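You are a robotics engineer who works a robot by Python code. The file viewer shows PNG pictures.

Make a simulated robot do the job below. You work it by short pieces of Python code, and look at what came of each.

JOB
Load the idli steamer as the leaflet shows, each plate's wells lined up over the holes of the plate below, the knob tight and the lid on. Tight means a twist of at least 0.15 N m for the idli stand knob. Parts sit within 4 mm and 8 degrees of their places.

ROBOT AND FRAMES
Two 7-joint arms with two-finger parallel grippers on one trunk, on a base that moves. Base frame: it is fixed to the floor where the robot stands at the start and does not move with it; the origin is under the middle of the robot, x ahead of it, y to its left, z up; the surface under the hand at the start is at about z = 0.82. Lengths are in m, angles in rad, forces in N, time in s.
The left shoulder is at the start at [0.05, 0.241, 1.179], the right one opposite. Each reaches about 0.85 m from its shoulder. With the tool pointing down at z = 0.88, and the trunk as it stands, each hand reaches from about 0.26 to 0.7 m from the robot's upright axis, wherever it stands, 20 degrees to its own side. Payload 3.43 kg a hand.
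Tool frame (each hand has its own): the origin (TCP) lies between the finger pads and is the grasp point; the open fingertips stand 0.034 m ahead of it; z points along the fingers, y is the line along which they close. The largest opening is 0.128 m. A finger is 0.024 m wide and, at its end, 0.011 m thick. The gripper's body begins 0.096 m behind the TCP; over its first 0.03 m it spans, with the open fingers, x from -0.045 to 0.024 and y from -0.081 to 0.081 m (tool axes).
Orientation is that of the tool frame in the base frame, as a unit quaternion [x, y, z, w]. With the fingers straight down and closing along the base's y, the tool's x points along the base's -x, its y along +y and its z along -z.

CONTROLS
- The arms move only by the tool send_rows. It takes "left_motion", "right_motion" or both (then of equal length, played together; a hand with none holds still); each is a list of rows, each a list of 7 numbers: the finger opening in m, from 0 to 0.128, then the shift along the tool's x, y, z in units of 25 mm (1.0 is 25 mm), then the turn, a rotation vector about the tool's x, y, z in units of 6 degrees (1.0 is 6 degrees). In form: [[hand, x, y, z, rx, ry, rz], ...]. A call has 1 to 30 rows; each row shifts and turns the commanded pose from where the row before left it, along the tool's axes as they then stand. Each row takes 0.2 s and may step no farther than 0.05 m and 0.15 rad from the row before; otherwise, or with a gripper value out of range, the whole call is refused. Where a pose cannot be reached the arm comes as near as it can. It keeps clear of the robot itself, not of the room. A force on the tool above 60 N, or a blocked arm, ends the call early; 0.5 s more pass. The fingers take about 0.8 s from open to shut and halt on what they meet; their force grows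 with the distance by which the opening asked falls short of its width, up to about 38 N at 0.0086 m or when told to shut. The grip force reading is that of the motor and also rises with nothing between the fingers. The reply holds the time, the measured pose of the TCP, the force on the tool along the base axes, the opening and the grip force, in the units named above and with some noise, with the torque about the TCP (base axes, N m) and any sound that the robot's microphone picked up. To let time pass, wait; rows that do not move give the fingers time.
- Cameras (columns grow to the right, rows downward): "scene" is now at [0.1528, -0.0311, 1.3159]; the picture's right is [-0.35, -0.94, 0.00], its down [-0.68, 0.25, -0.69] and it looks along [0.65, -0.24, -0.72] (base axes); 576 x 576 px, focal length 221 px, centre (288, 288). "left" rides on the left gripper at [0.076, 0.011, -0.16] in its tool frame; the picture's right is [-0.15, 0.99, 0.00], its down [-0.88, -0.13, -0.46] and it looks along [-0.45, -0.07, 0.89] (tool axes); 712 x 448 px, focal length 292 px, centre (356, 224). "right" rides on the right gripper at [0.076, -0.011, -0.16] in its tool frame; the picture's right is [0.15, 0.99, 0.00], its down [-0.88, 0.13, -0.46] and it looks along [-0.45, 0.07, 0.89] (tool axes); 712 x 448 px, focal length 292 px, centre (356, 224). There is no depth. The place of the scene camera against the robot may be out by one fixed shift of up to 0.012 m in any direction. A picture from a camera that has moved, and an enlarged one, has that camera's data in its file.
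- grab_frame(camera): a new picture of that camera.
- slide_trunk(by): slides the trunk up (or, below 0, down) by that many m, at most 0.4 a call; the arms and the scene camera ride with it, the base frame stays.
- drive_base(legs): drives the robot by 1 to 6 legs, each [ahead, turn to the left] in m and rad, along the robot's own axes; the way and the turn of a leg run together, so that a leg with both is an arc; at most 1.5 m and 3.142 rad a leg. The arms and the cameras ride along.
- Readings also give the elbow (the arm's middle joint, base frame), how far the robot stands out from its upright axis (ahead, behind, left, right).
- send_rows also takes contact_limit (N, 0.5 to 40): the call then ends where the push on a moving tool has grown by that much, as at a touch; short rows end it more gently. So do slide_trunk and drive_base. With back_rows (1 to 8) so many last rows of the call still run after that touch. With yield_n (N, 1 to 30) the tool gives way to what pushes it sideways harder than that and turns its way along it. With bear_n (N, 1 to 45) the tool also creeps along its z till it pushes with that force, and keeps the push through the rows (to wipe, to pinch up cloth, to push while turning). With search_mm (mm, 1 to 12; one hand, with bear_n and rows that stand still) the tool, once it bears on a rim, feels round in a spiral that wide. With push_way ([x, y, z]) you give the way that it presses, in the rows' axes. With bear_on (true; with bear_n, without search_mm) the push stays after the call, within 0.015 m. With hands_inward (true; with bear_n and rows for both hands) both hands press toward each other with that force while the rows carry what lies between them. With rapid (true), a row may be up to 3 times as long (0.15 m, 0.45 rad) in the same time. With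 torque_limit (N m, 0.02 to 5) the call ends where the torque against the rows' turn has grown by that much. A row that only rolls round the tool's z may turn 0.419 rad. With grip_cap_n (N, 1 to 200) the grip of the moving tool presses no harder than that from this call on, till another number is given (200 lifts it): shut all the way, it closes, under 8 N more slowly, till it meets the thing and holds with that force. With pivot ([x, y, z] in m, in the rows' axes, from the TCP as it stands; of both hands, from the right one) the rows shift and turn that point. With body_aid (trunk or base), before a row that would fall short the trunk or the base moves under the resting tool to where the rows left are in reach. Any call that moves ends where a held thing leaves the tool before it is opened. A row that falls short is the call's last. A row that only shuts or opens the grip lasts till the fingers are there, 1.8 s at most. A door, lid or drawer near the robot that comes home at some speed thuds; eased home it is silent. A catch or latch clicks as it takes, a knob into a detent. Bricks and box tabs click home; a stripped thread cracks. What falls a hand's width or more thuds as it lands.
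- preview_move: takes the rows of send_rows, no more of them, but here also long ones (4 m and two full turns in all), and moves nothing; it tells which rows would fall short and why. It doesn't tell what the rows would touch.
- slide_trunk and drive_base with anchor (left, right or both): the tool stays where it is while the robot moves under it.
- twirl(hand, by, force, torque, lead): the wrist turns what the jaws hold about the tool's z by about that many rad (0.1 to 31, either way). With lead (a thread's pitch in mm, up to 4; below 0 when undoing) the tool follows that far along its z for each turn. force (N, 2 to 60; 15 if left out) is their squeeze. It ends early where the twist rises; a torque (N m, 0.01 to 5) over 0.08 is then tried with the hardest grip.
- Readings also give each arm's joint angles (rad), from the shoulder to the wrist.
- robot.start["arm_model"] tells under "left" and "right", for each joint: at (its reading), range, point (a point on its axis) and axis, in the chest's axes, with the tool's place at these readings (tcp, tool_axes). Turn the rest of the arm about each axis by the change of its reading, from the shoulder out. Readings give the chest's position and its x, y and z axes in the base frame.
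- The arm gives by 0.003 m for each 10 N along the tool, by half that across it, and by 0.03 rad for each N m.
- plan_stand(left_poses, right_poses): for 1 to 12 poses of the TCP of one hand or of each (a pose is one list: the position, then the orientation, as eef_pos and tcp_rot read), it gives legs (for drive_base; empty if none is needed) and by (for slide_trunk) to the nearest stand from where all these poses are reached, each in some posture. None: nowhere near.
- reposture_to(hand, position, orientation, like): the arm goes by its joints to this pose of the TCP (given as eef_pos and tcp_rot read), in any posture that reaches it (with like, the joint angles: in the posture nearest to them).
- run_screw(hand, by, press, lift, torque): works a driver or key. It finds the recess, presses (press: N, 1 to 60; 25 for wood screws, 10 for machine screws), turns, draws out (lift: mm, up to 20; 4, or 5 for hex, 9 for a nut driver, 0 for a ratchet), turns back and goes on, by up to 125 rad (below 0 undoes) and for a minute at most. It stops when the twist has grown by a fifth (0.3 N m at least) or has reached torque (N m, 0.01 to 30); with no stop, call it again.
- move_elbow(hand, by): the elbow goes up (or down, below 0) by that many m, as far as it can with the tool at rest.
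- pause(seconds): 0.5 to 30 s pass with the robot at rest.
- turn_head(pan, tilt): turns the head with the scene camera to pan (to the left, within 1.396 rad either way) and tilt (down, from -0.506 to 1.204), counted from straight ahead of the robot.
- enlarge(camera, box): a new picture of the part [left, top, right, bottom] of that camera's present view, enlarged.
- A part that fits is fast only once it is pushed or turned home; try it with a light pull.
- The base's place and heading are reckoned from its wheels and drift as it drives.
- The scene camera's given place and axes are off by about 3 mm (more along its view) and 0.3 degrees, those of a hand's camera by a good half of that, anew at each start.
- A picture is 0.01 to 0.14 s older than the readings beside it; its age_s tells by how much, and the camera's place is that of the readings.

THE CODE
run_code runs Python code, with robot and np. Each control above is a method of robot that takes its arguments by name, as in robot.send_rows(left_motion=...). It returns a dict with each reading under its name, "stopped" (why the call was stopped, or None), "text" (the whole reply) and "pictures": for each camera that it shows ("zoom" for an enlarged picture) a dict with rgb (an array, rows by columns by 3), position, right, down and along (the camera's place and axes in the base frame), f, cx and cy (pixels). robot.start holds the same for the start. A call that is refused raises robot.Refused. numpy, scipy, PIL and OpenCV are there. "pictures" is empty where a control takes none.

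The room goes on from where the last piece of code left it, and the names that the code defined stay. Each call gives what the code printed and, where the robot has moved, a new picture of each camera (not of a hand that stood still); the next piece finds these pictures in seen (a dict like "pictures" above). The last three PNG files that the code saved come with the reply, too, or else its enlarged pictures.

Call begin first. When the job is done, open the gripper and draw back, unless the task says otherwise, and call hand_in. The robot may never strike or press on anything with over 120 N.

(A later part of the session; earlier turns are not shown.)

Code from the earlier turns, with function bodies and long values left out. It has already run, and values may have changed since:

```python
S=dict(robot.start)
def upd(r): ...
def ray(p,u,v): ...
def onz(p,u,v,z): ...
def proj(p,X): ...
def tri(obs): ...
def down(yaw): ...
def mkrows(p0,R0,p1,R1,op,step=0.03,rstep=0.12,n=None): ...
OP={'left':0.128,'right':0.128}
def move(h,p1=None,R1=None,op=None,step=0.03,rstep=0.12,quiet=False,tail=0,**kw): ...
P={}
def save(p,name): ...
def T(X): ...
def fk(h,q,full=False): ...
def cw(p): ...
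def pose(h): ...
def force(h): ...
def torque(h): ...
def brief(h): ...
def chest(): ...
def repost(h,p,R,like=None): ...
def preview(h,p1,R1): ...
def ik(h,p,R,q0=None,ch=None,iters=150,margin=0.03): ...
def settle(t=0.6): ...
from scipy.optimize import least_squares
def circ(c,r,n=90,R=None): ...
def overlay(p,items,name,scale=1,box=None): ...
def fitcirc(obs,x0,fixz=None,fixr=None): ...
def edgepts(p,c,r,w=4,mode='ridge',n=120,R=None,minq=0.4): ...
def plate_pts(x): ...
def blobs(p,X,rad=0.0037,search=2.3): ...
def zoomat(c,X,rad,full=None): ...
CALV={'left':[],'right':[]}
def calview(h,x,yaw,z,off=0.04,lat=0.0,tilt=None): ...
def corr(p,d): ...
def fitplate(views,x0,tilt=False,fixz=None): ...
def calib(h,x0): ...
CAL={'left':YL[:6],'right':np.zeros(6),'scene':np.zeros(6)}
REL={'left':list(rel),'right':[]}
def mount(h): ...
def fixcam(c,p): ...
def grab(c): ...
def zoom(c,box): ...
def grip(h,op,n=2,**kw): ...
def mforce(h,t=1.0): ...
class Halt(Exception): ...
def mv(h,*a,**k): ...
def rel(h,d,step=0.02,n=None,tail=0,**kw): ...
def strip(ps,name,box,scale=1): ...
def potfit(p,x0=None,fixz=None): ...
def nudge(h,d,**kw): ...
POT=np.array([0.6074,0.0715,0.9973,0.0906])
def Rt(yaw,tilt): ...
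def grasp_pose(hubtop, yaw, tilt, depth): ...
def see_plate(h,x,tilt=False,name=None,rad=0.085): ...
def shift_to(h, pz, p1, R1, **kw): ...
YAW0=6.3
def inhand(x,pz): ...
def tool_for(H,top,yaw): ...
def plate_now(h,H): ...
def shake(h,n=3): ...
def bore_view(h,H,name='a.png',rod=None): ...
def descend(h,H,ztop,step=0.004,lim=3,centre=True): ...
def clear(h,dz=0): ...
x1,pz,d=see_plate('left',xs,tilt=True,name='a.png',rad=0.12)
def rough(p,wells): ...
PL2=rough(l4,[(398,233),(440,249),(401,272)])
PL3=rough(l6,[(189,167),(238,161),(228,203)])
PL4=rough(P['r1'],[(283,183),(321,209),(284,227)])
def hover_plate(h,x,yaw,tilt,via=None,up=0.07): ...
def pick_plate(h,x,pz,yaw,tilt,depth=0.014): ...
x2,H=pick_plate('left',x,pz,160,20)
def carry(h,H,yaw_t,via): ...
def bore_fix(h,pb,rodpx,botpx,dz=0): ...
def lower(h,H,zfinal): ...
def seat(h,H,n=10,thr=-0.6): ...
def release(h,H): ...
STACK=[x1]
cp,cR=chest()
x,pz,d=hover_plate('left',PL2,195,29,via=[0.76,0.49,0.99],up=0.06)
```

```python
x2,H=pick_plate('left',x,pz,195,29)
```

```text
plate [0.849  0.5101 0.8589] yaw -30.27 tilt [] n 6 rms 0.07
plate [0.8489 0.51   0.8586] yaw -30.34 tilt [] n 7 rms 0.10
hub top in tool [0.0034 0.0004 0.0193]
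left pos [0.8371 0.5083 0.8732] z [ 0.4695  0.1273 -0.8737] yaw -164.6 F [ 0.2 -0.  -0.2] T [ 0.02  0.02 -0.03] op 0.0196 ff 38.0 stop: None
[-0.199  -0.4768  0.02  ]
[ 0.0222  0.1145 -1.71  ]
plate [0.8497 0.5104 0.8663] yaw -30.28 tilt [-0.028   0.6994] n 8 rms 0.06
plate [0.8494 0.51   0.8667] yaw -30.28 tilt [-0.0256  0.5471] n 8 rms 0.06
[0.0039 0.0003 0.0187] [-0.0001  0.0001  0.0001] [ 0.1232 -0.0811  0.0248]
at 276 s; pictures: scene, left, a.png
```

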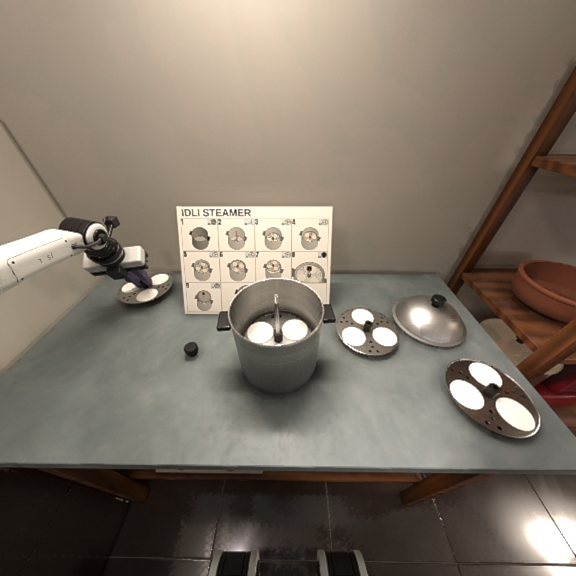

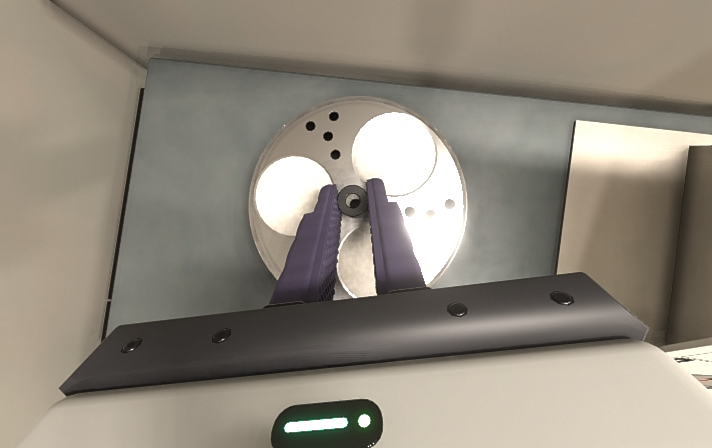

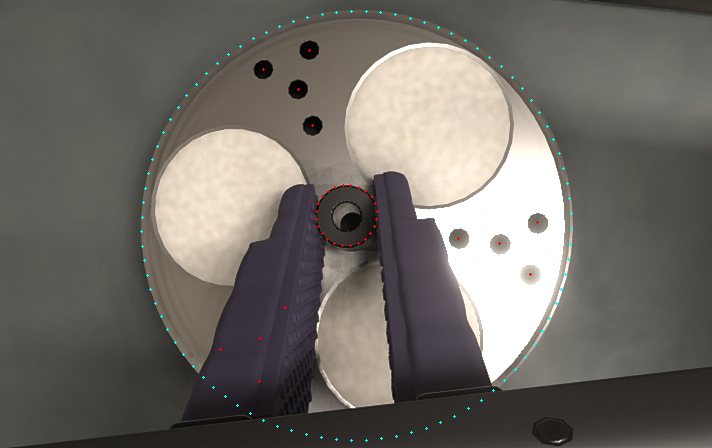

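```python
def carry(h,H,yaw_t,via):
    x=plate_now(h,H)
    if x[2]<0.93: mv(h,*tool_for(H,[x[0],x[1],0.93],np.degrees(x[3])),step=0.015)
    mv(h,*tool_for(H,[via[0],via[1],1.09],np.degrees(x[3])),step=0.015)
    mv(h,*tool_for(H,[POT[0],POT[1],1.09],yaw_t),step=0.015,rstep=0.06); settle()
    mv(h,*tool_for(H,[POT[0],POT[1],1.068],yaw_t),step=0.006,contact_limit=3); settle(1.0); brief(h)
    x2,pz,d=see_plate(h,plate_now(h,H),tilt=False,name='b.png'); H2=inhand(x2,pz); print('slip',H2[0]-H[0],np.degrees((H[1].inv()*H2[1]).as_rotvec()))
    return bore_view(h,H)
rel('left',[-0.005,0,0.025],step=0.01)
mv('left',*tool_for(H,[0.61,0.50,0.92],-30.28),step=0.015)
r=upd(robot.slide_trunk(by=0.08)); brief('left'); assert not r['stopped']
pb=carry('left',H,YAW0-120,[0.60,0.42])
```

```text
left pos [0.5975 0.497  1.0077] z [ 0.4791  0.1264 -0.8686] yaw -164.7 F [ 0.2  0.4 -1.7] T [-0.02 -0.01  0.02] op 0.0196 ff 37.5 stop: None
  !! right hand out of reach, approached as far as the arm can: row 1
left pos [0.6046 0.0815 1.0848] z [ 0.1726 -0.4638 -0.869 ] yaw 111.9 F [ 0.2 -0.2 -3. ] T [ 0.   -0.01  0.  ] op 0.0195 ff 38.0 stop: None
plate [0.6086 0.0699 1.0708] yaw -113.95 tilt [] n 8 rms 0.08
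slip [ 0.0002  0.0002 -0.0006] [ 0.2149  0.3828 -0.2207]
top [0.6088 0.0698 1.0701] axis [0.0061 0.0046 1.    ] box (264, 120, 444, 300) pred top/bot/rod (x4 px) [array([363.0406, 402.4378]), array([438.5071, 525.0609]), array([472.7871, 589.1129])]
at 292 s; pictures: scene, right, left, b.png, a.png
```

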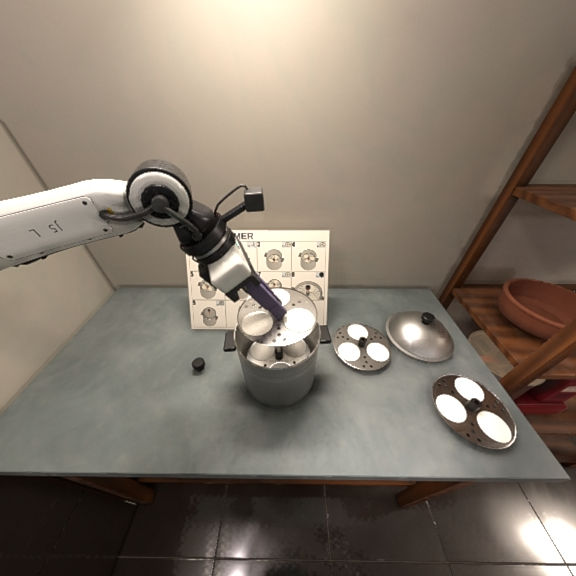

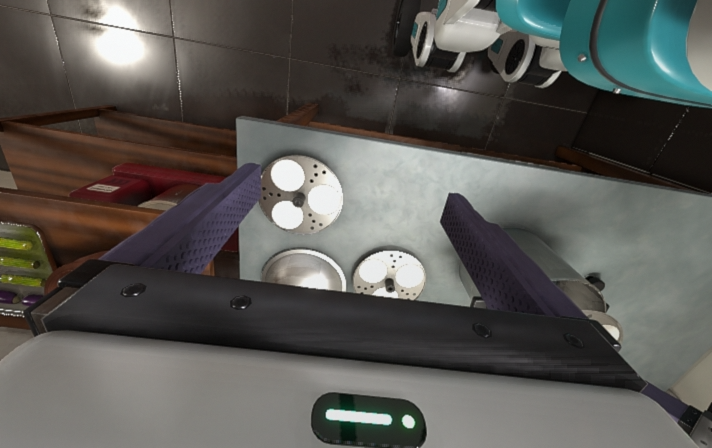

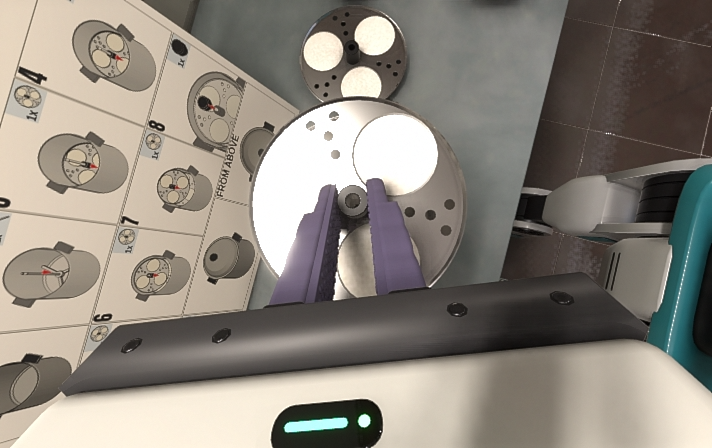

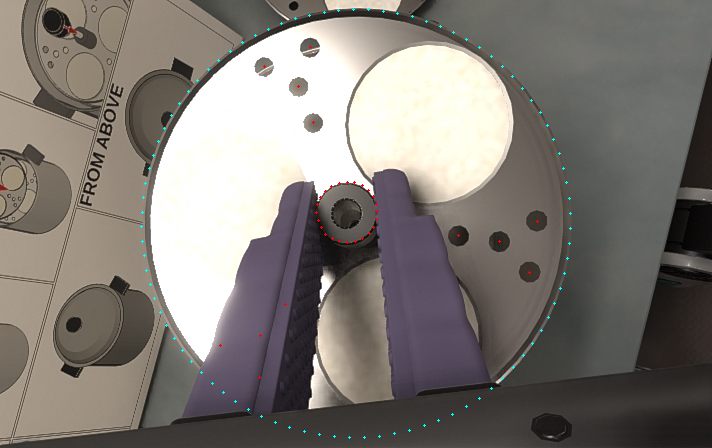

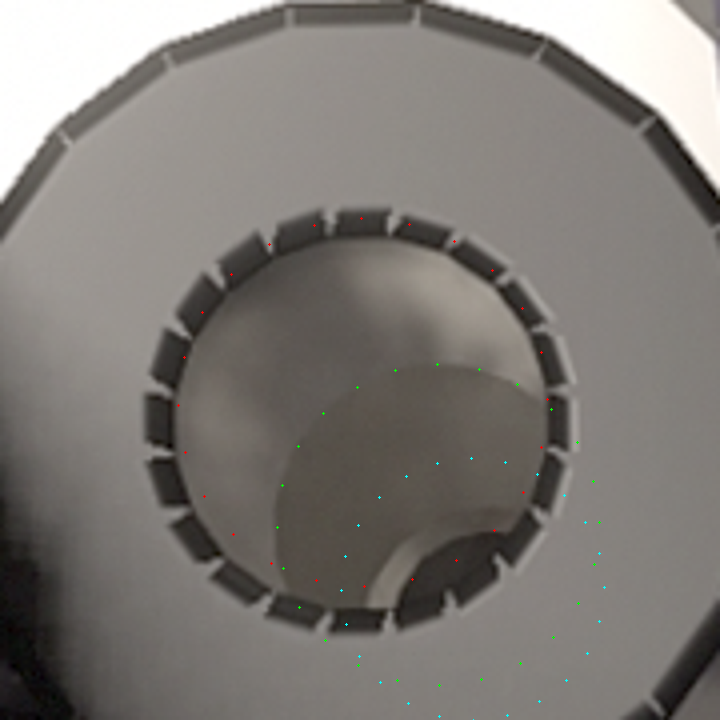

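```python
bore_fix('left',pb,(495,635),(437,526),dz=-0.006)
pb=bore_view('left',H)
```

```text
shift [-0.0012  0.0013 -0.006 ]
top [0.6071 0.071  1.0627] axis [0.0056 0.0044 1.    ] box (264, 120, 444, 300) pred top/bot/rod (x4 px) [array([363.0406, 402.4378]), array([438.5071, 525.0609]), array([459.1454, 563.235 ])]
at 294 s; pictures: scene, left, a.png
```

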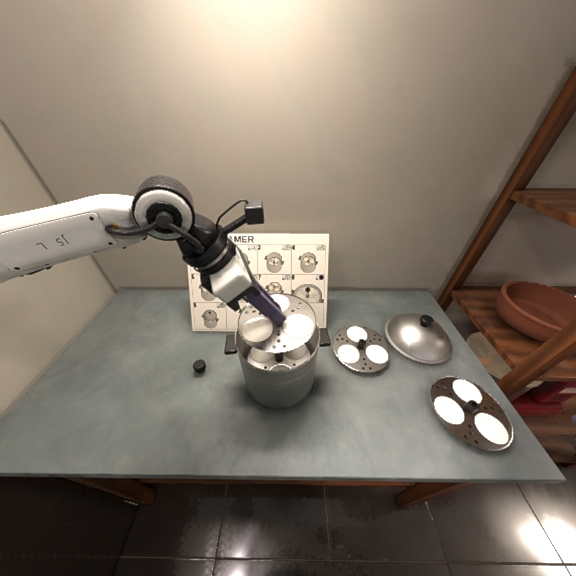

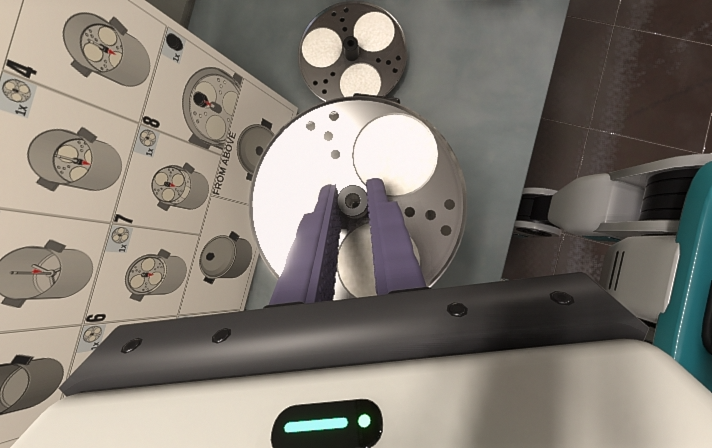

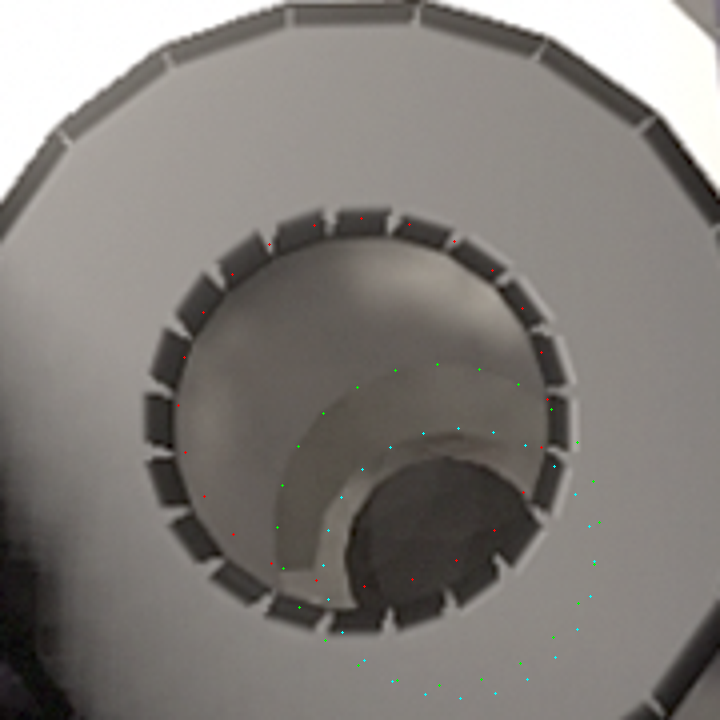

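```python
top=lower('left',H,0.948)
f=mforce('left')
if f[2]<-0.6: f=seat('left',H)
```

```text
top [0.607  0.0717 1.0409] pot [0.6072 0.0721 0.9969] e 0.09 off [-0.2549 -0.4206] F [-0.11  0.   -1.86] None
top [0.6078 0.0723 1.0018] pot [0.6078 0.0727 0.9974] e 0.05 off [-0.0417 -0.4432] F [-0.13 -1.44 -2.42] None
top [0.6076 0.0714 0.9557] pot [0.6071 0.0722 0.9959] e 0.09 off [ 0.4772 -0.7475] F [-0.39 -0.88 -1.74] None
top [0.6072 0.0711 0.9498] pot [0.6063 0.0721 0.9972] e 0.09 off [ 0.8323 -1.0577] F [-0.01 -0.04 -1.67] stopped in row 12 (left hand): the force on the tool changed by as much as was asked; the commanded pose now lies on the row's line, as far along as the tool got
[0.609  0.07   0.9469] [-0.59 -1.59  0.2 ]
at 312 s; pictures: scene, left
```

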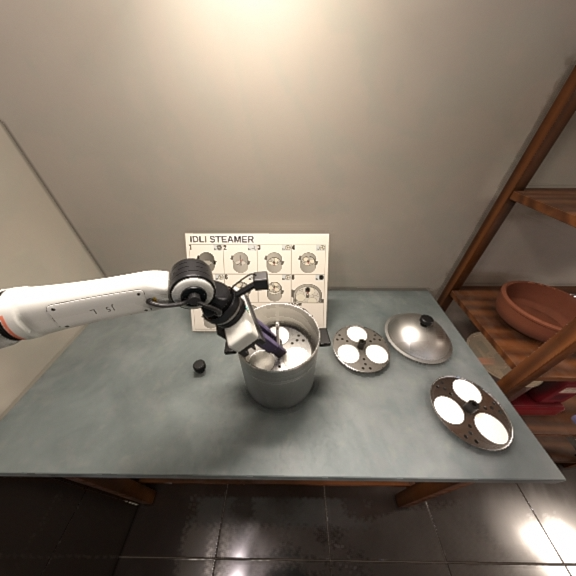

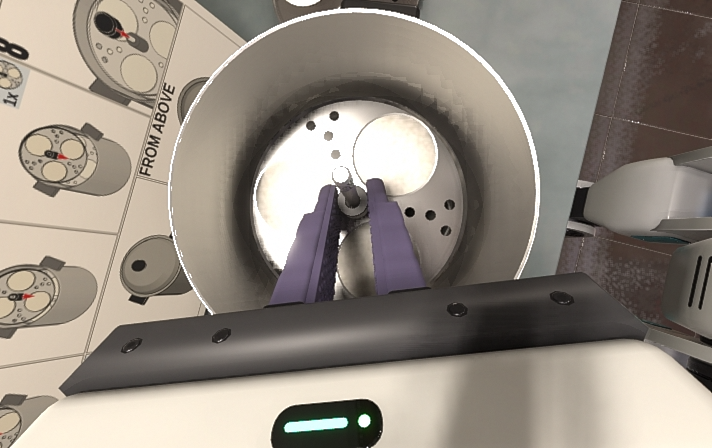

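```python
STACK.append(release('left',H))
mv('left',[0.60,0.10,1.13])
mv('left',[0.50,0.36,1.10],Rt(90,10))
cp,cR=chest()
for nm,x in (('p3',PL3),('p4',PL4)):
    for yw in (-60,-90,-120,-150,-180):
      q,e,el=ik('right',*grasp_pose(x[:3],yw,20,0.014));q2,e2,_=ik('right',*grasp_pose(x[:3]+[0,0,0.23],yw,20,0.014));print(nm,yw,q,'%.4f %.4f'%(e,e2),el)
for yw in (-60,-90,-120,-150,-180):
      q,e,el=ik('right',*grasp_pose([POT[0],POT[1],1.09],yw,20,0.014));print('pot',yw,q,'%.4f'%e,el)
```

```text
left pos [0.6041 0.0833 0.9598] z [ 0.1745 -0.4564 -0.8725] yaw 112.0 F [-0.2  0.3  0.6] T [ 0.01 -0.01 -0.02] op 0.0354 ff 0.5 stop: None
left pos [0.6041 0.0866 1.0997] z [ 0.1713 -0.4576 -0.8725] yaw 111.8 F [ 0.4  0.1 -0.5] T [-0.01 -0.01 -0.01] op 0.0354 ff 0.1 stop: None
plate [0.6091 0.072  0.9473] yaw -114.17 tilt [-0.9224  3.1713] n 6 rms 0.04
pot (array([0.6073, 0.0721, 0.9963, 0.0906]), np.float64(0.00010339457904286198))
p3 -60 [ 1.6007  0.4617 -2.2298  0.9107 -0.7458  1.1868 -1.9143] 0.0001 0.0001 [ 0.4675 -0.3161  1.2281]
p3 -90 [ 1.6931  0.6082 -2.2893  1.2162 -0.8043  0.8899 -1.3326] 0.0000 0.0000 [ 0.4457 -0.3571  1.2508]
p3 -120 [ 1.8029  0.6595 -2.4082  1.4708 -1.0173  0.6097 -0.5902] 0.0001 0.0000 [ 0.433  -0.3718  1.2756]
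p3 -150 [ 1.8926  0.5969 -2.522   1.6389 -1.4708  0.487   0.4368] 0.0000 0.0000 [ 0.4376 -0.3571  1.2995]
p3 -180 [ 2.5349 -0.3714 -2.5356  2.477  -2.365   0.6998 -2.972 ] 0.2654 0.2447 [ 0.3865 -0.0698  1.429 ]
p4 -60 [ 1.9242  1.175  -2.5117  1.4884 -0.9863  1.1254 -2.087 ] 0.0000 0.0000 [ 0.312  -0.475   1.2618]
p4 -90 [ 2.0116  1.3576 -2.534   1.6289 -1.0916  0.9985 -1.5715] 0.0000 0.0000 [ 0.2607 -0.4945  1.2498]
p4 -120 [ 2.0913  1.5533 -2.5355  1.8128 -1.3705  0.9031 -0.9217] 0.0000 0.0001 [ 0.2071 -0.5042  1.226 ]
p4 -150 [ 2.119   1.6753 -2.5356  1.9961 -1.7488  0.8698 -0.1538] 0.0000 0.0002 [ 0.1749 -0.5042  1.2069]
p4 -180 [ 2.0066 -0.3714 -2.5356  2.4833 -2.0601  1.2559 -2.972 ] 0.3169 0.3548 [ 0.4262 -0.0694  1.3766]
pot -60 [ 2.1325  0.1444 -2.1687  1.2607 -0.5208  1.2345 -1.328 ] 0.0000 [ 0.4495 -0.2206  1.387 ]
pot -90 [ 2.2691  0.2024 -2.2492  1.5122 -0.5527  0.9523 -0.7575] 0.0000 [ 0.425  -0.2396  1.4195]
pot -120 [ 2.4247  0.1401 -2.3456  1.6834 -0.6153  0.739  -0.1188] 0.0000 [ 0.3954 -0.2219  1.4555]
pot -150 [ 2.5575 -0.0214 -2.413   1.7394 -0.6523  0.6658  0.5356] 0.0000 [ 0.3646 -0.1731  1.4819]
pot -180 [ 2.9371 -0.3714 -2.5356  2.0027 -2.8323 -0.3224 -2.7263] 0.0973 [ 0.2545 -0.0709  1.5073]
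at 320 s; pictures: scene, left, a.png
```

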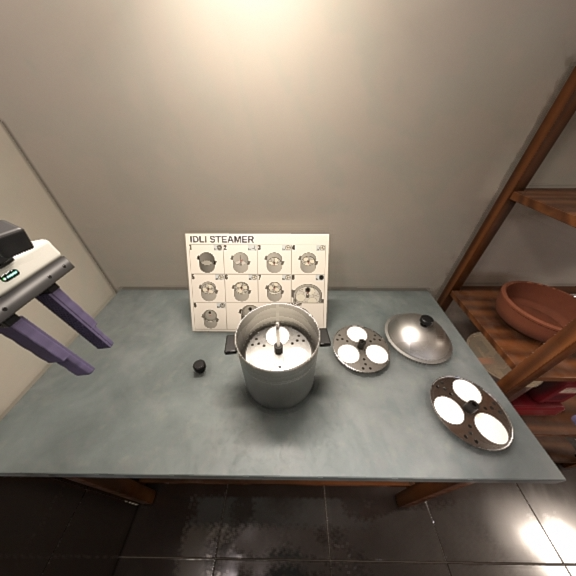

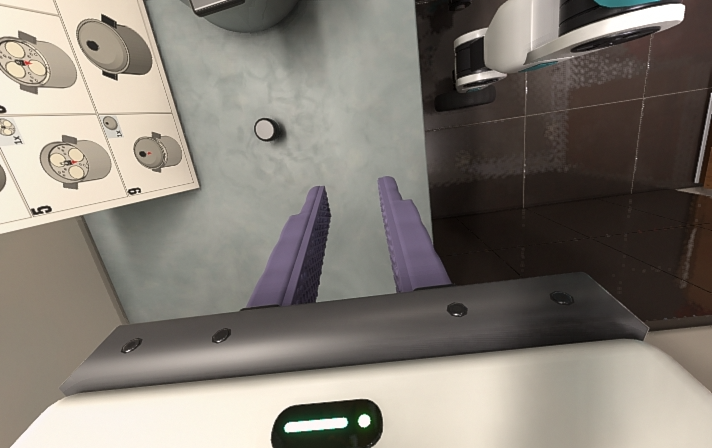

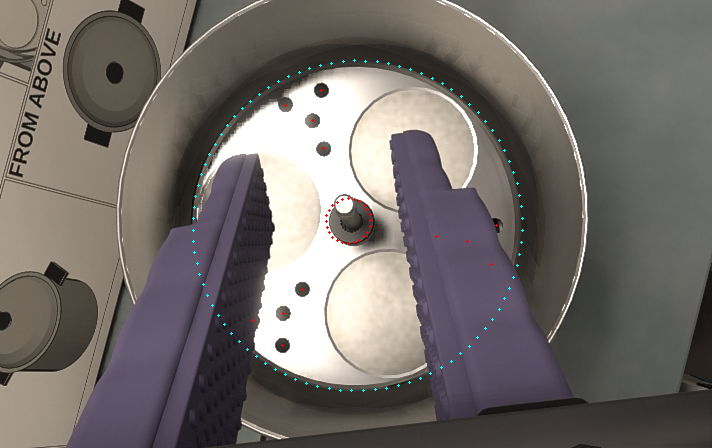

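```python
OP['right']=0.10
p,R=pose('right'); print(p)
r=move('right',p+[0.06,0.05,-0.03],down(0)); settle(); brief('right')
r=move('right',[0.52,-0.24,1.13],down(0)); settle(); brief('right')
P['r2']=grab('right'); save(P['r2'],'a.png')
r=move('right',[0.64,-0.20,1.12],down(0)); settle(); brief('right')
P['r3']=grab('right'); print(S['right_joint angles'],REL['right'][-1][:3])
```

```text
[ 0.3712 -0.2842  1.1905]
right pos [ 0.4316 -0.2347  1.1634] z [-0.002  -0.0003 -1.    ] yaw -0.0 F [-0.7  0.3 -0.8] T [-0.01 -0.04 -0.01] op 0.0999 ff 0.0 stop: None
right pos [ 0.4319 -0.2343  1.1635] z [-0.0007  0.0039 -1.    ] yaw -0.0 F [ 0.6 -0.4 -0.3] T [-0.02  0.02 -0.01] op 0.0999 ff 0.0 stop: None
right pos [ 0.5202 -0.2397  1.1276] z [-0.0045 -0.0089 -1.    ] yaw 0.1 F [-0.4  0.1 -0.5] T [-0.02 -0.02 -0.02] op 0.0999 ff 0.1 stop: None
right pos [ 0.5202 -0.2397  1.1275] z [-0.0032 -0.0046 -1.    ] yaw -0.0 F [-0.5  0.6  0.2] T [-0.    0.01 -0.01] op 0.0999 ff 0.0 stop: None
right pos [ 0.6401 -0.1999  1.12  ] z [-0.0043  0.0013 -1.    ] yaw -0.0 F [ 0.2 -0.8  0.7] T [0.02 0.02 0.01] op 0.0999 ff 0.1 stop: None
right pos [ 0.64   -0.2001  1.1203] z [ 0.  0. -1.] yaw -0.0 F [-0.3  1.2  0.3] T [-0.    0.03 -0.01] op 0.0999 ff 0.0 stop: None
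[2.166, 0.695, -2.075, 1.503, -1.117, 1.511, -2.452] [ 0.0775 -0.0133 -0.1589]
at 327 s; pictures: scene, right, a.png
```

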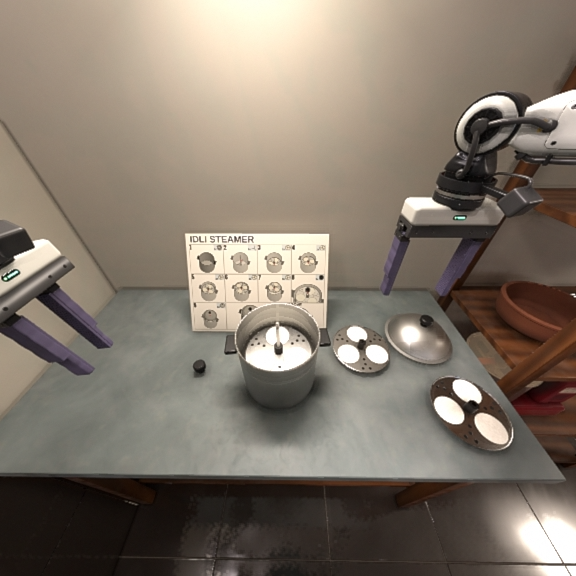

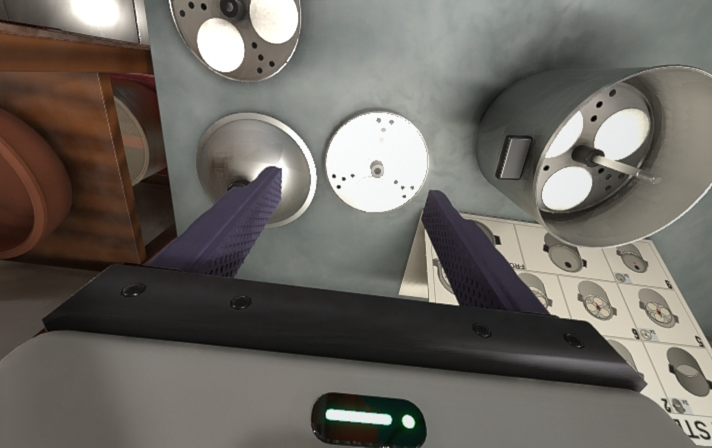

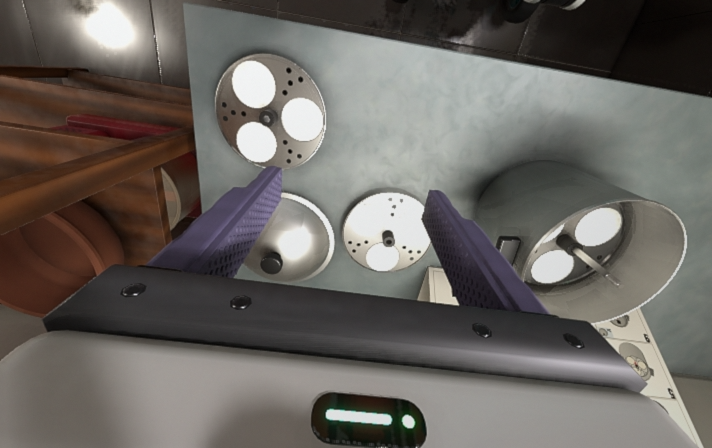

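```python
def hline(p,u,v):
    o,d=ray(p,u,v); return o[:2],d[:2]/np.linalg.norm(d[:2])
for (a,b) in [((0,225),(0,68)),((0,185),(0,45))]:
    o1,d1=hline(P['r2'],*a);o2,d2=hline(P['r3'],*b); t=np.linalg.solve(np.c_[d1,-d2],o2-o1); print('post',o1+t[0]*d1)
def calview(h,x,yaw,z,off=0.04):
    R=down(np.radians(yaw)); c=np.array([x[0],x[1],0.834]); p=c-R.apply([0,0,z-0.834])-R.apply([off,0,0])
    mv(h,p,R); settle(0.8)
    xx,pz,d=see_plate(h,x); CALV[h].append((pz,d)); return xx
x=calview('right',PL3,0,1.08,off=0.0)
x=calview('right',x,-60,1.06,off=0.02)
x=calview('right',x,-120,1.06,off=0.04)
x=calview('right',x,-180,1.04,off=0.04)
x=calview('right',x,-180,0.96,off=0.03)
x=calview('right',x,-130,0.96,off=0.03)
YR=calib('right',x);print(YR)
```

```text
post [ 0.6063 -0.5451]
post [ 0.5898 -0.583 ]
plate [ 0.6837 -0.1608  0.8567] yaw -0.29 tilt [] n 12 rms 0.08
plate [ 0.6838 -0.1603  0.8569] yaw -0.34 tilt [] n 12 rms 0.06
plate [ 0.684  -0.1578  0.857 ] yaw -0.37 tilt [] n 12 rms 0.08
plate [ 0.6869 -0.1584  0.8572] yaw -0.43 tilt [] n 12 rms 0.07
plate [ 0.6852 -0.1584  0.8574] yaw -0.22 tilt [] n 12 rms 0.09
plate [ 0.6849 -0.158   0.8579] yaw -0.28 tilt [] n 12 rms 0.16
sd [0.0005 0.0008 0.0014 0.0013 0.0017 0.0027 0.0004 0.0004 0.002  0.003
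 0.0035]
[ 0.0025  0.0017  0.0008  0.0016 -0.0035 -0.0022  0.6847 -0.1594  0.859
 -0.005  -0.0056]
at 342 s; pictures: scene, right, 440_zoom.png, 444_zoom.png, 448_zoom.png
```

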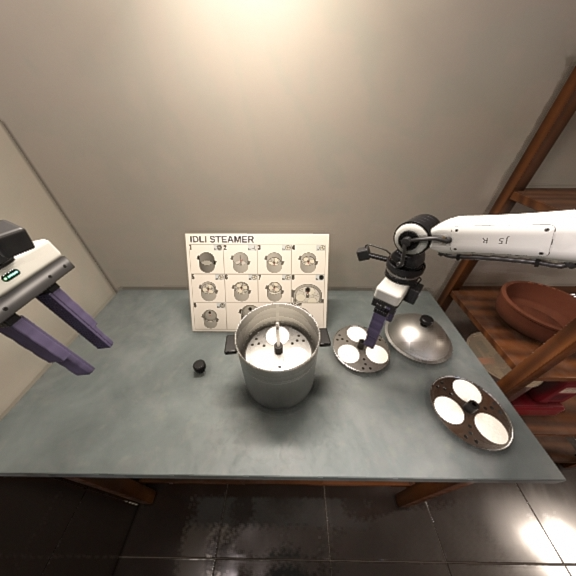

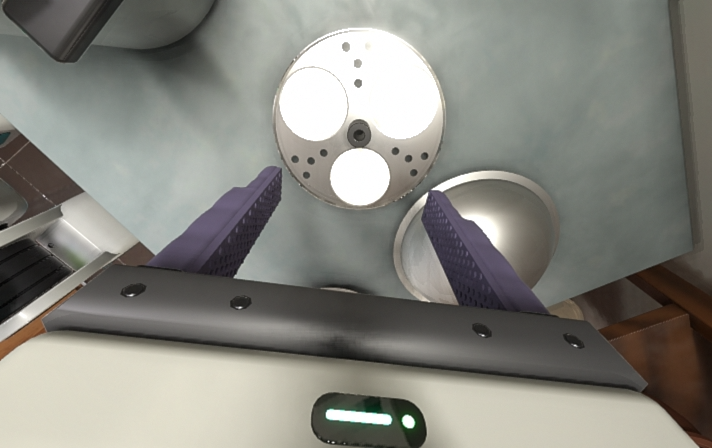

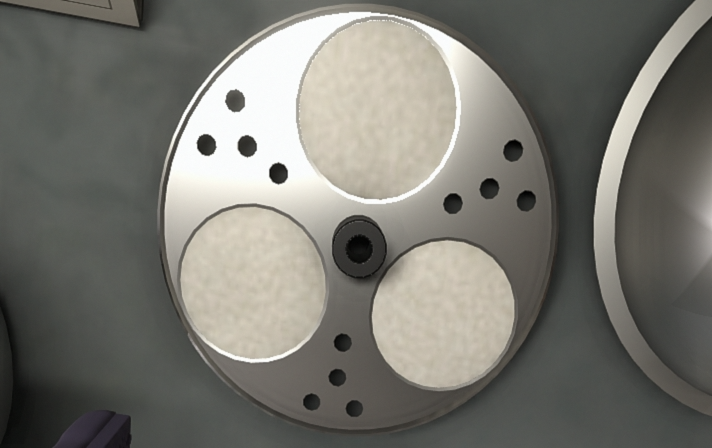

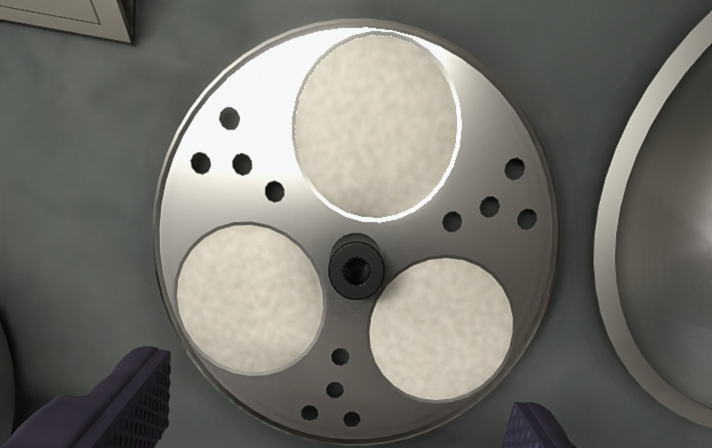

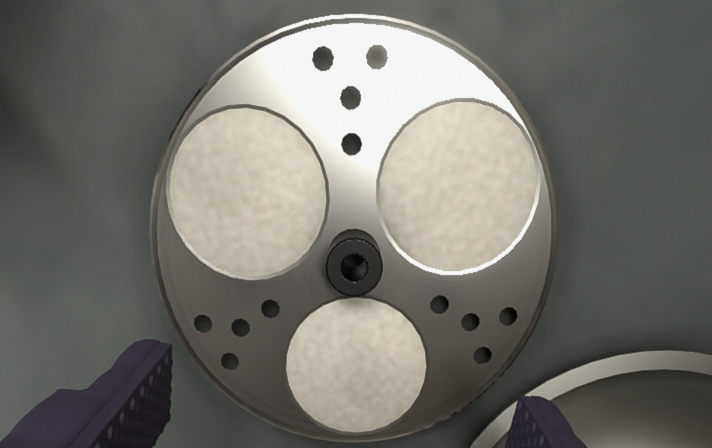

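```python
CAL['right']=YR[:6]
PL3=np.array([0.6847,-0.1594,0.8582,np.radians(-0.3)])
mv('right',[0.66,-0.16,1.12],down(np.radians(-110)),op=0.128)
mv('right',[POT[0],POT[1]-0.05,1.12],down(np.radians(-90))); settle(); brief('right')
x1,pz,d=see_plate('right',np.array([0.6075,0.0715,0.947,np.radians(-114)]),tilt=True,name='a.png',rad=0.11)
print(potfit(grab('right')))
```

```text
right pos [0.608  0.0224 1.12  ] z [-0.0054  0.0062 -1.    ] yaw -90.4 F [-0.1 -0.4 -0.3] T [-0.03 -0.01  0.02] op 0.1282 ff 0.0 stop: None
plate [0.6063 0.0713 0.945 ] yaw -114.19 tilt [ 1.0165 -2.3587] n 11 rms 0.13
(array([0.6071, 0.0724, 0.9965, 0.0906]), np.float64(9.925271596573915e-05))
at 346 s; pictures: scene, right, a.png
```

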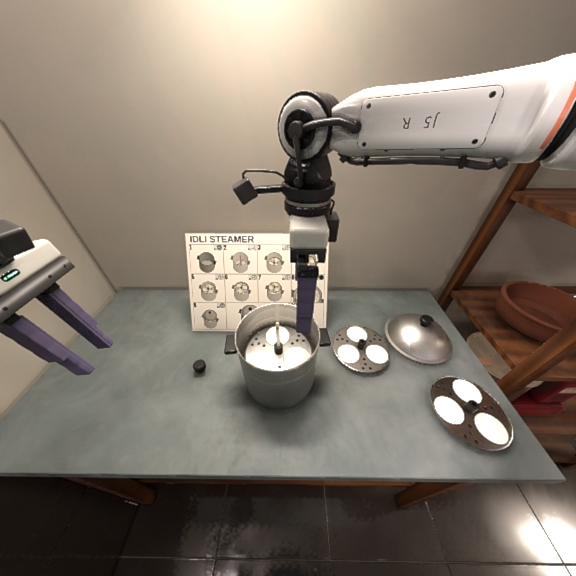

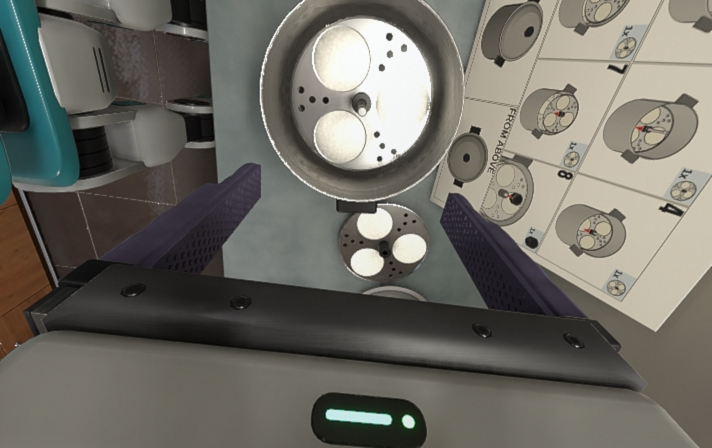

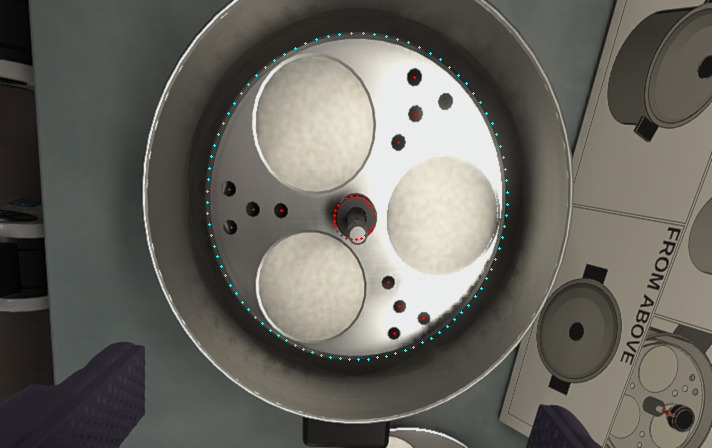

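```python
x,pz,d=hover_plate('right',PL3,-150,20,via=[0.67,-0.17,1.11])
x2,H=pick_plate('right',x,pz,-150,20)
```

```text
right pos [ 0.6768 -0.1623  0.9446] z [ 0.297   0.1693 -0.9398] yaw -149.9 F [-0.5 -0.6  0.4] T [0. 0. 0.] op 0.045 ff 0.0 stop: None
plate [ 0.6844 -0.1599  0.8577] yaw -0.30 tilt [] n 8 rms 0.07
plate [ 0.6851 -0.1605  0.8586] yaw -0.10 tilt [] n 9 rms 0.15
plate [ 0.6848 -0.1604  0.859 ] yaw -0.20 tilt [] n 9 rms 0.16
hub top in tool [ 0.0025 -0.0001  0.0201]
right pos [ 0.6766 -0.1648  0.8765] z [ 0.2996  0.1687 -0.939 ] yaw -150.5 F [-1.1  0.7 -0.2] T [0.02 0.04 0.  ] op 0.0194 ff 37.8 stop: None
[-0.1333  0.1324  0.03  ]
[-0.1325  0.2178 -1.71  ]
plate [ 0.6853 -0.1615  0.8655] yaw 0.07 tilt [0.4366 0.0915] n 8 rms 0.07
plate [ 0.6848 -0.1606  0.8659] yaw 0.11 tilt [0.4702 0.0457] n 8 rms 0.08
[0.0022 0.0006 0.0201] [-0.  0. -0.] [ 0.0234 -0.029   0.0281]
at 362 s; pictures: scene, right, a.png
```

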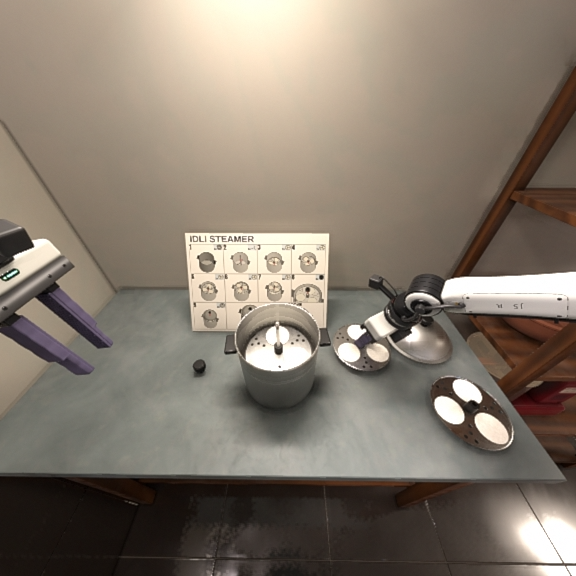

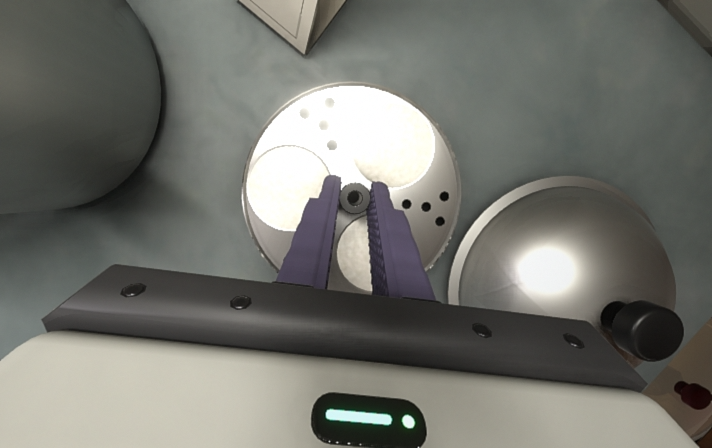

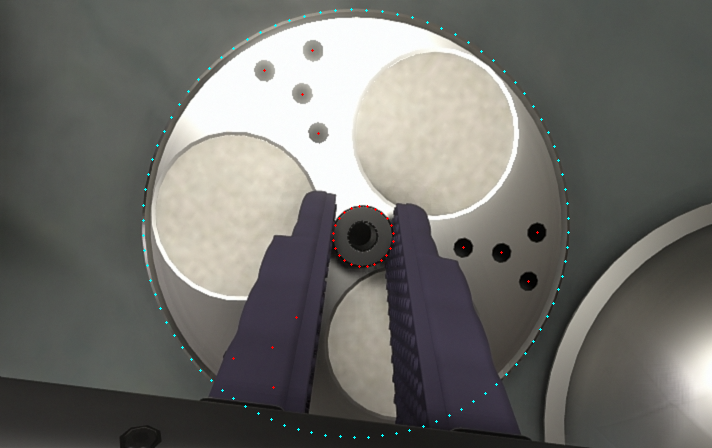

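```python
pb=carry('right',H,66.0,[0.66,-0.17])
```

```text
right pos [0.608  0.063  1.0861] z [-0.0253  0.3372 -0.9411] yaw -84.4 F [ 0.8  0.7 -1.6] T [-0.02  0.   -0.05] op 0.0189 ff 38.2 stop: None
plate [0.6076 0.0727 1.0687] yaw 71.78 tilt [] n 7 rms 0.14
slip [ 0.0011 -0.0001 -0.0001] [-0.0623  0.0397  5.841 ]
top [0.6077 0.0717 1.0682] axis [ 0.0008 -0.001   1.    ] box (268, 118, 448, 298) pred top/bot/rod (x4 px) [array([360.1628, 401.8553]), array([308.103 , 355.9665]), array([284.4736, 335.5299])]
at 373 s; pictures: scene, right, b.png, a.png
```

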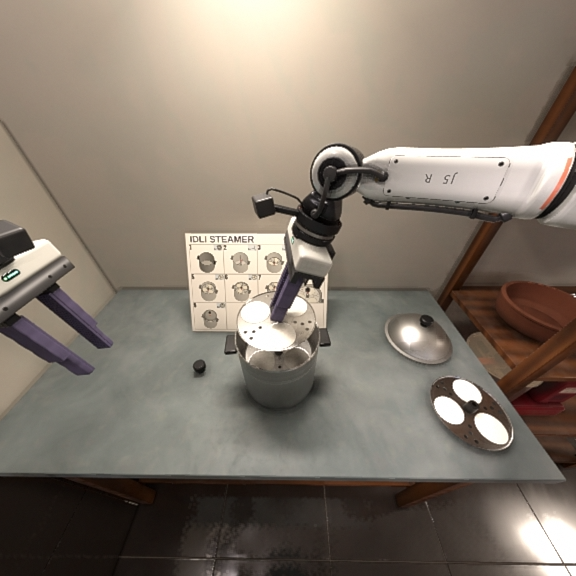

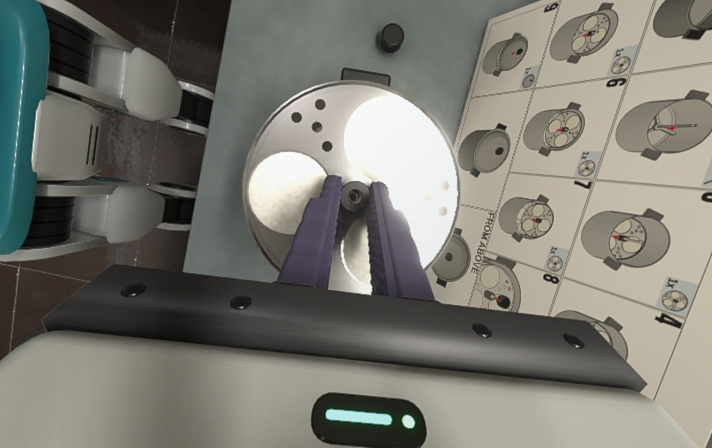

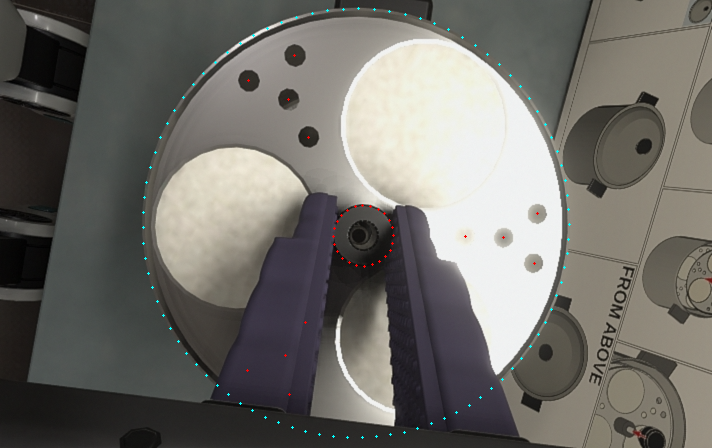

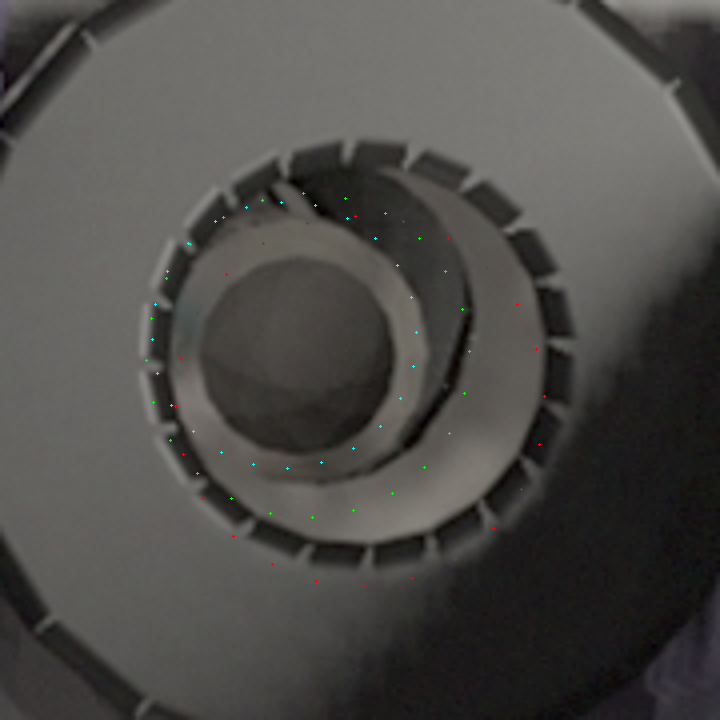

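```python
def remeasure(h,H,dyaw=0,name=None):
    x=plate_now(h,H); x[3]+=np.radians(dyaw)
    pz=zoomat(h,x[:3]-[0,0,0.0248],0.085); q,R=pz['tool']; Rp=R*H[1]; tl=np.cross([0,0,1],Rp.apply([0,0,1]))
    x[:3]=q+R.apply(H[0])
    for s in (3.2,2.3):
        d=blobs(pz,plate_pts(np.r_[x,tl[:2]]),search=s)
        def res(y):
            X=plate_pts(np.r_[y,tl[:2]]); return ((proj(pz,X[list(d)])-np.array(list(d.values())))*0.22/pz['f']*1000).ravel()
        x=least_squares(res,x,x_scale=0.001,loss='soft_l1',f_scale=0.3).x
    xx=np.r_[x,tl[:2]]; H2=inhand(xx,pz)
    print('n',len(d),'yaw %.2f'%np.degrees(x[3]),'top in tool',H2[0],'change',(H2[0]-H[0])*1000,np.degrees((H[1].inv()*H2[1]).as_rotvec()),'op',S[h+'_opening'])
    if name: overlay(pz,[(plate_pts(xx),'red'),(circ(x[:3],0.0102,24),'red')],name)
    return H2
H=remeasure('right',H,5.8)
settle(3); H=remeasure('right',H)
mv('right',*tool_for(H,[POT[0],POT[1],1.066],66.0),step=0.004,rstep=0.03); settle(1.0)
H=remeasure('right',H,name='b.png')
pb=bore_view('right',H)
```

```text
n 7 yaw 71.79 top in tool [0.0032 0.0006 0.02  ] change [ 1.0392 -0.0292 -0.0811] [-0.      0.      5.8518] op 0.0189
n 7 yaw 71.81 top in tool [0.0033 0.0006 0.02  ] change [ 0.0041  0.0085 -0.0254] [-0.      0.      0.0116] op 0.0189
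n 7 yaw 66.02 top in tool [0.0032 0.0006 0.0201] change [-0.0184  0.0298  0.07  ] [ 0.     -0.      0.0035] op 0.0189
top [0.6073 0.0698 1.066 ] axis [-0.0034  0.0065  1.    ] box (262, 122, 442, 302) pred top/bot/rod (x4 px) [array([363.803 , 401.7099]), array([310.8132, 360.4821]), array([288.5896, 340.9092])]
at 378 s; pictures: scene, right, b.png, a.png
```

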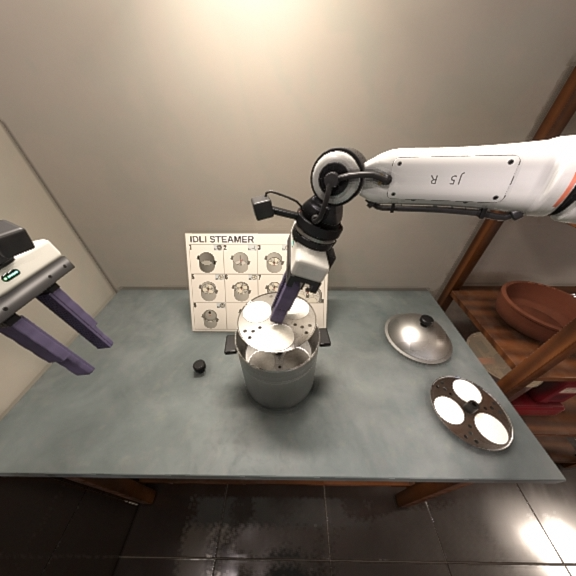

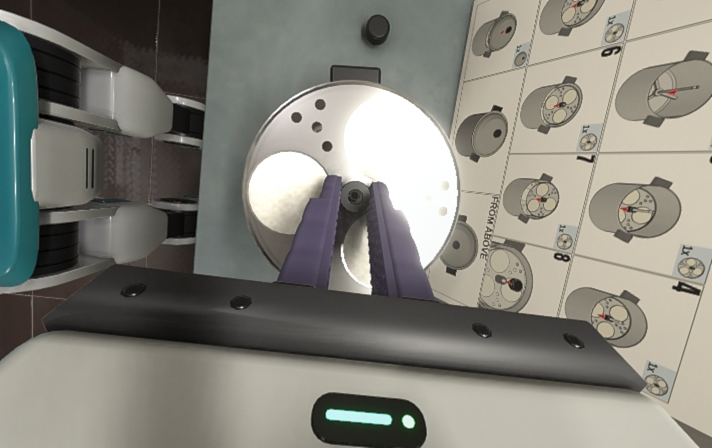

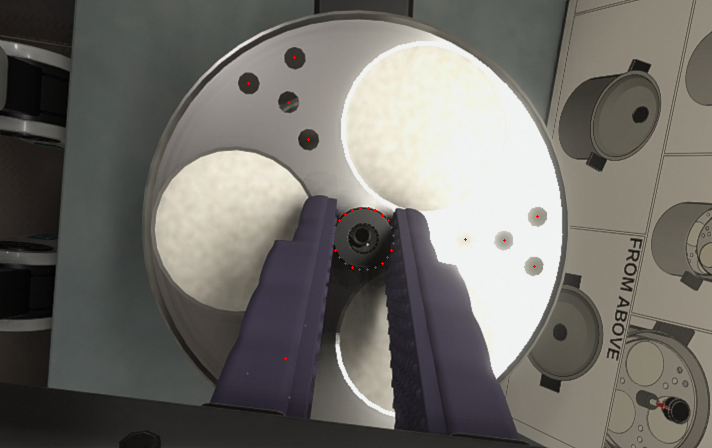

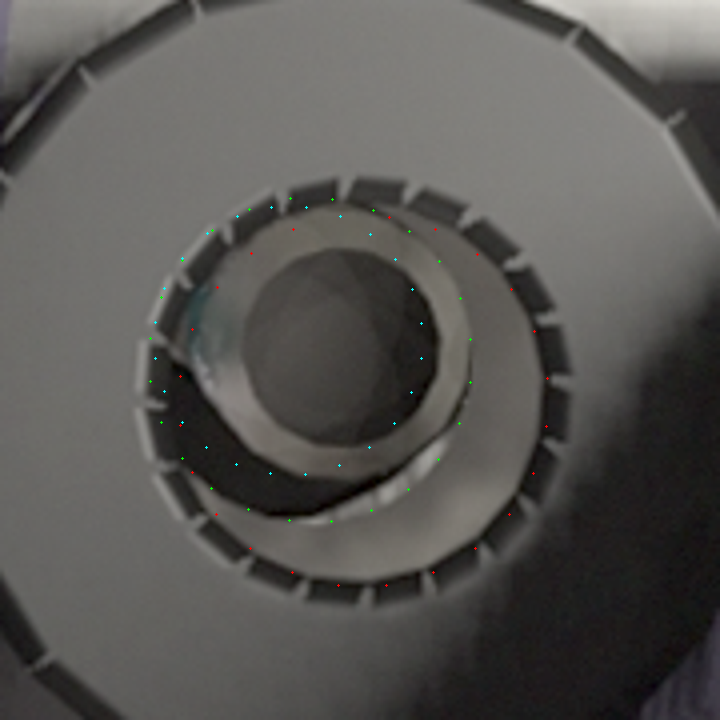

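```python
bore_fix('right',pb,(342,347),(310,360),dz=-0.003)
pb=bore_view('right',H)
```

```text
shift [ 0.0015  0.0001 -0.003 ]
top [0.608  0.0702 1.0632] axis [-0.003   0.0072  1.    ] box (262, 122, 442, 302) pred top/bot/rod (x4 px) [array([363.803 , 401.7099]), array([310.8132, 360.4821]), array([293.2353, 344.6086])]
at 380 s; pictures: scene, right, a.png
```

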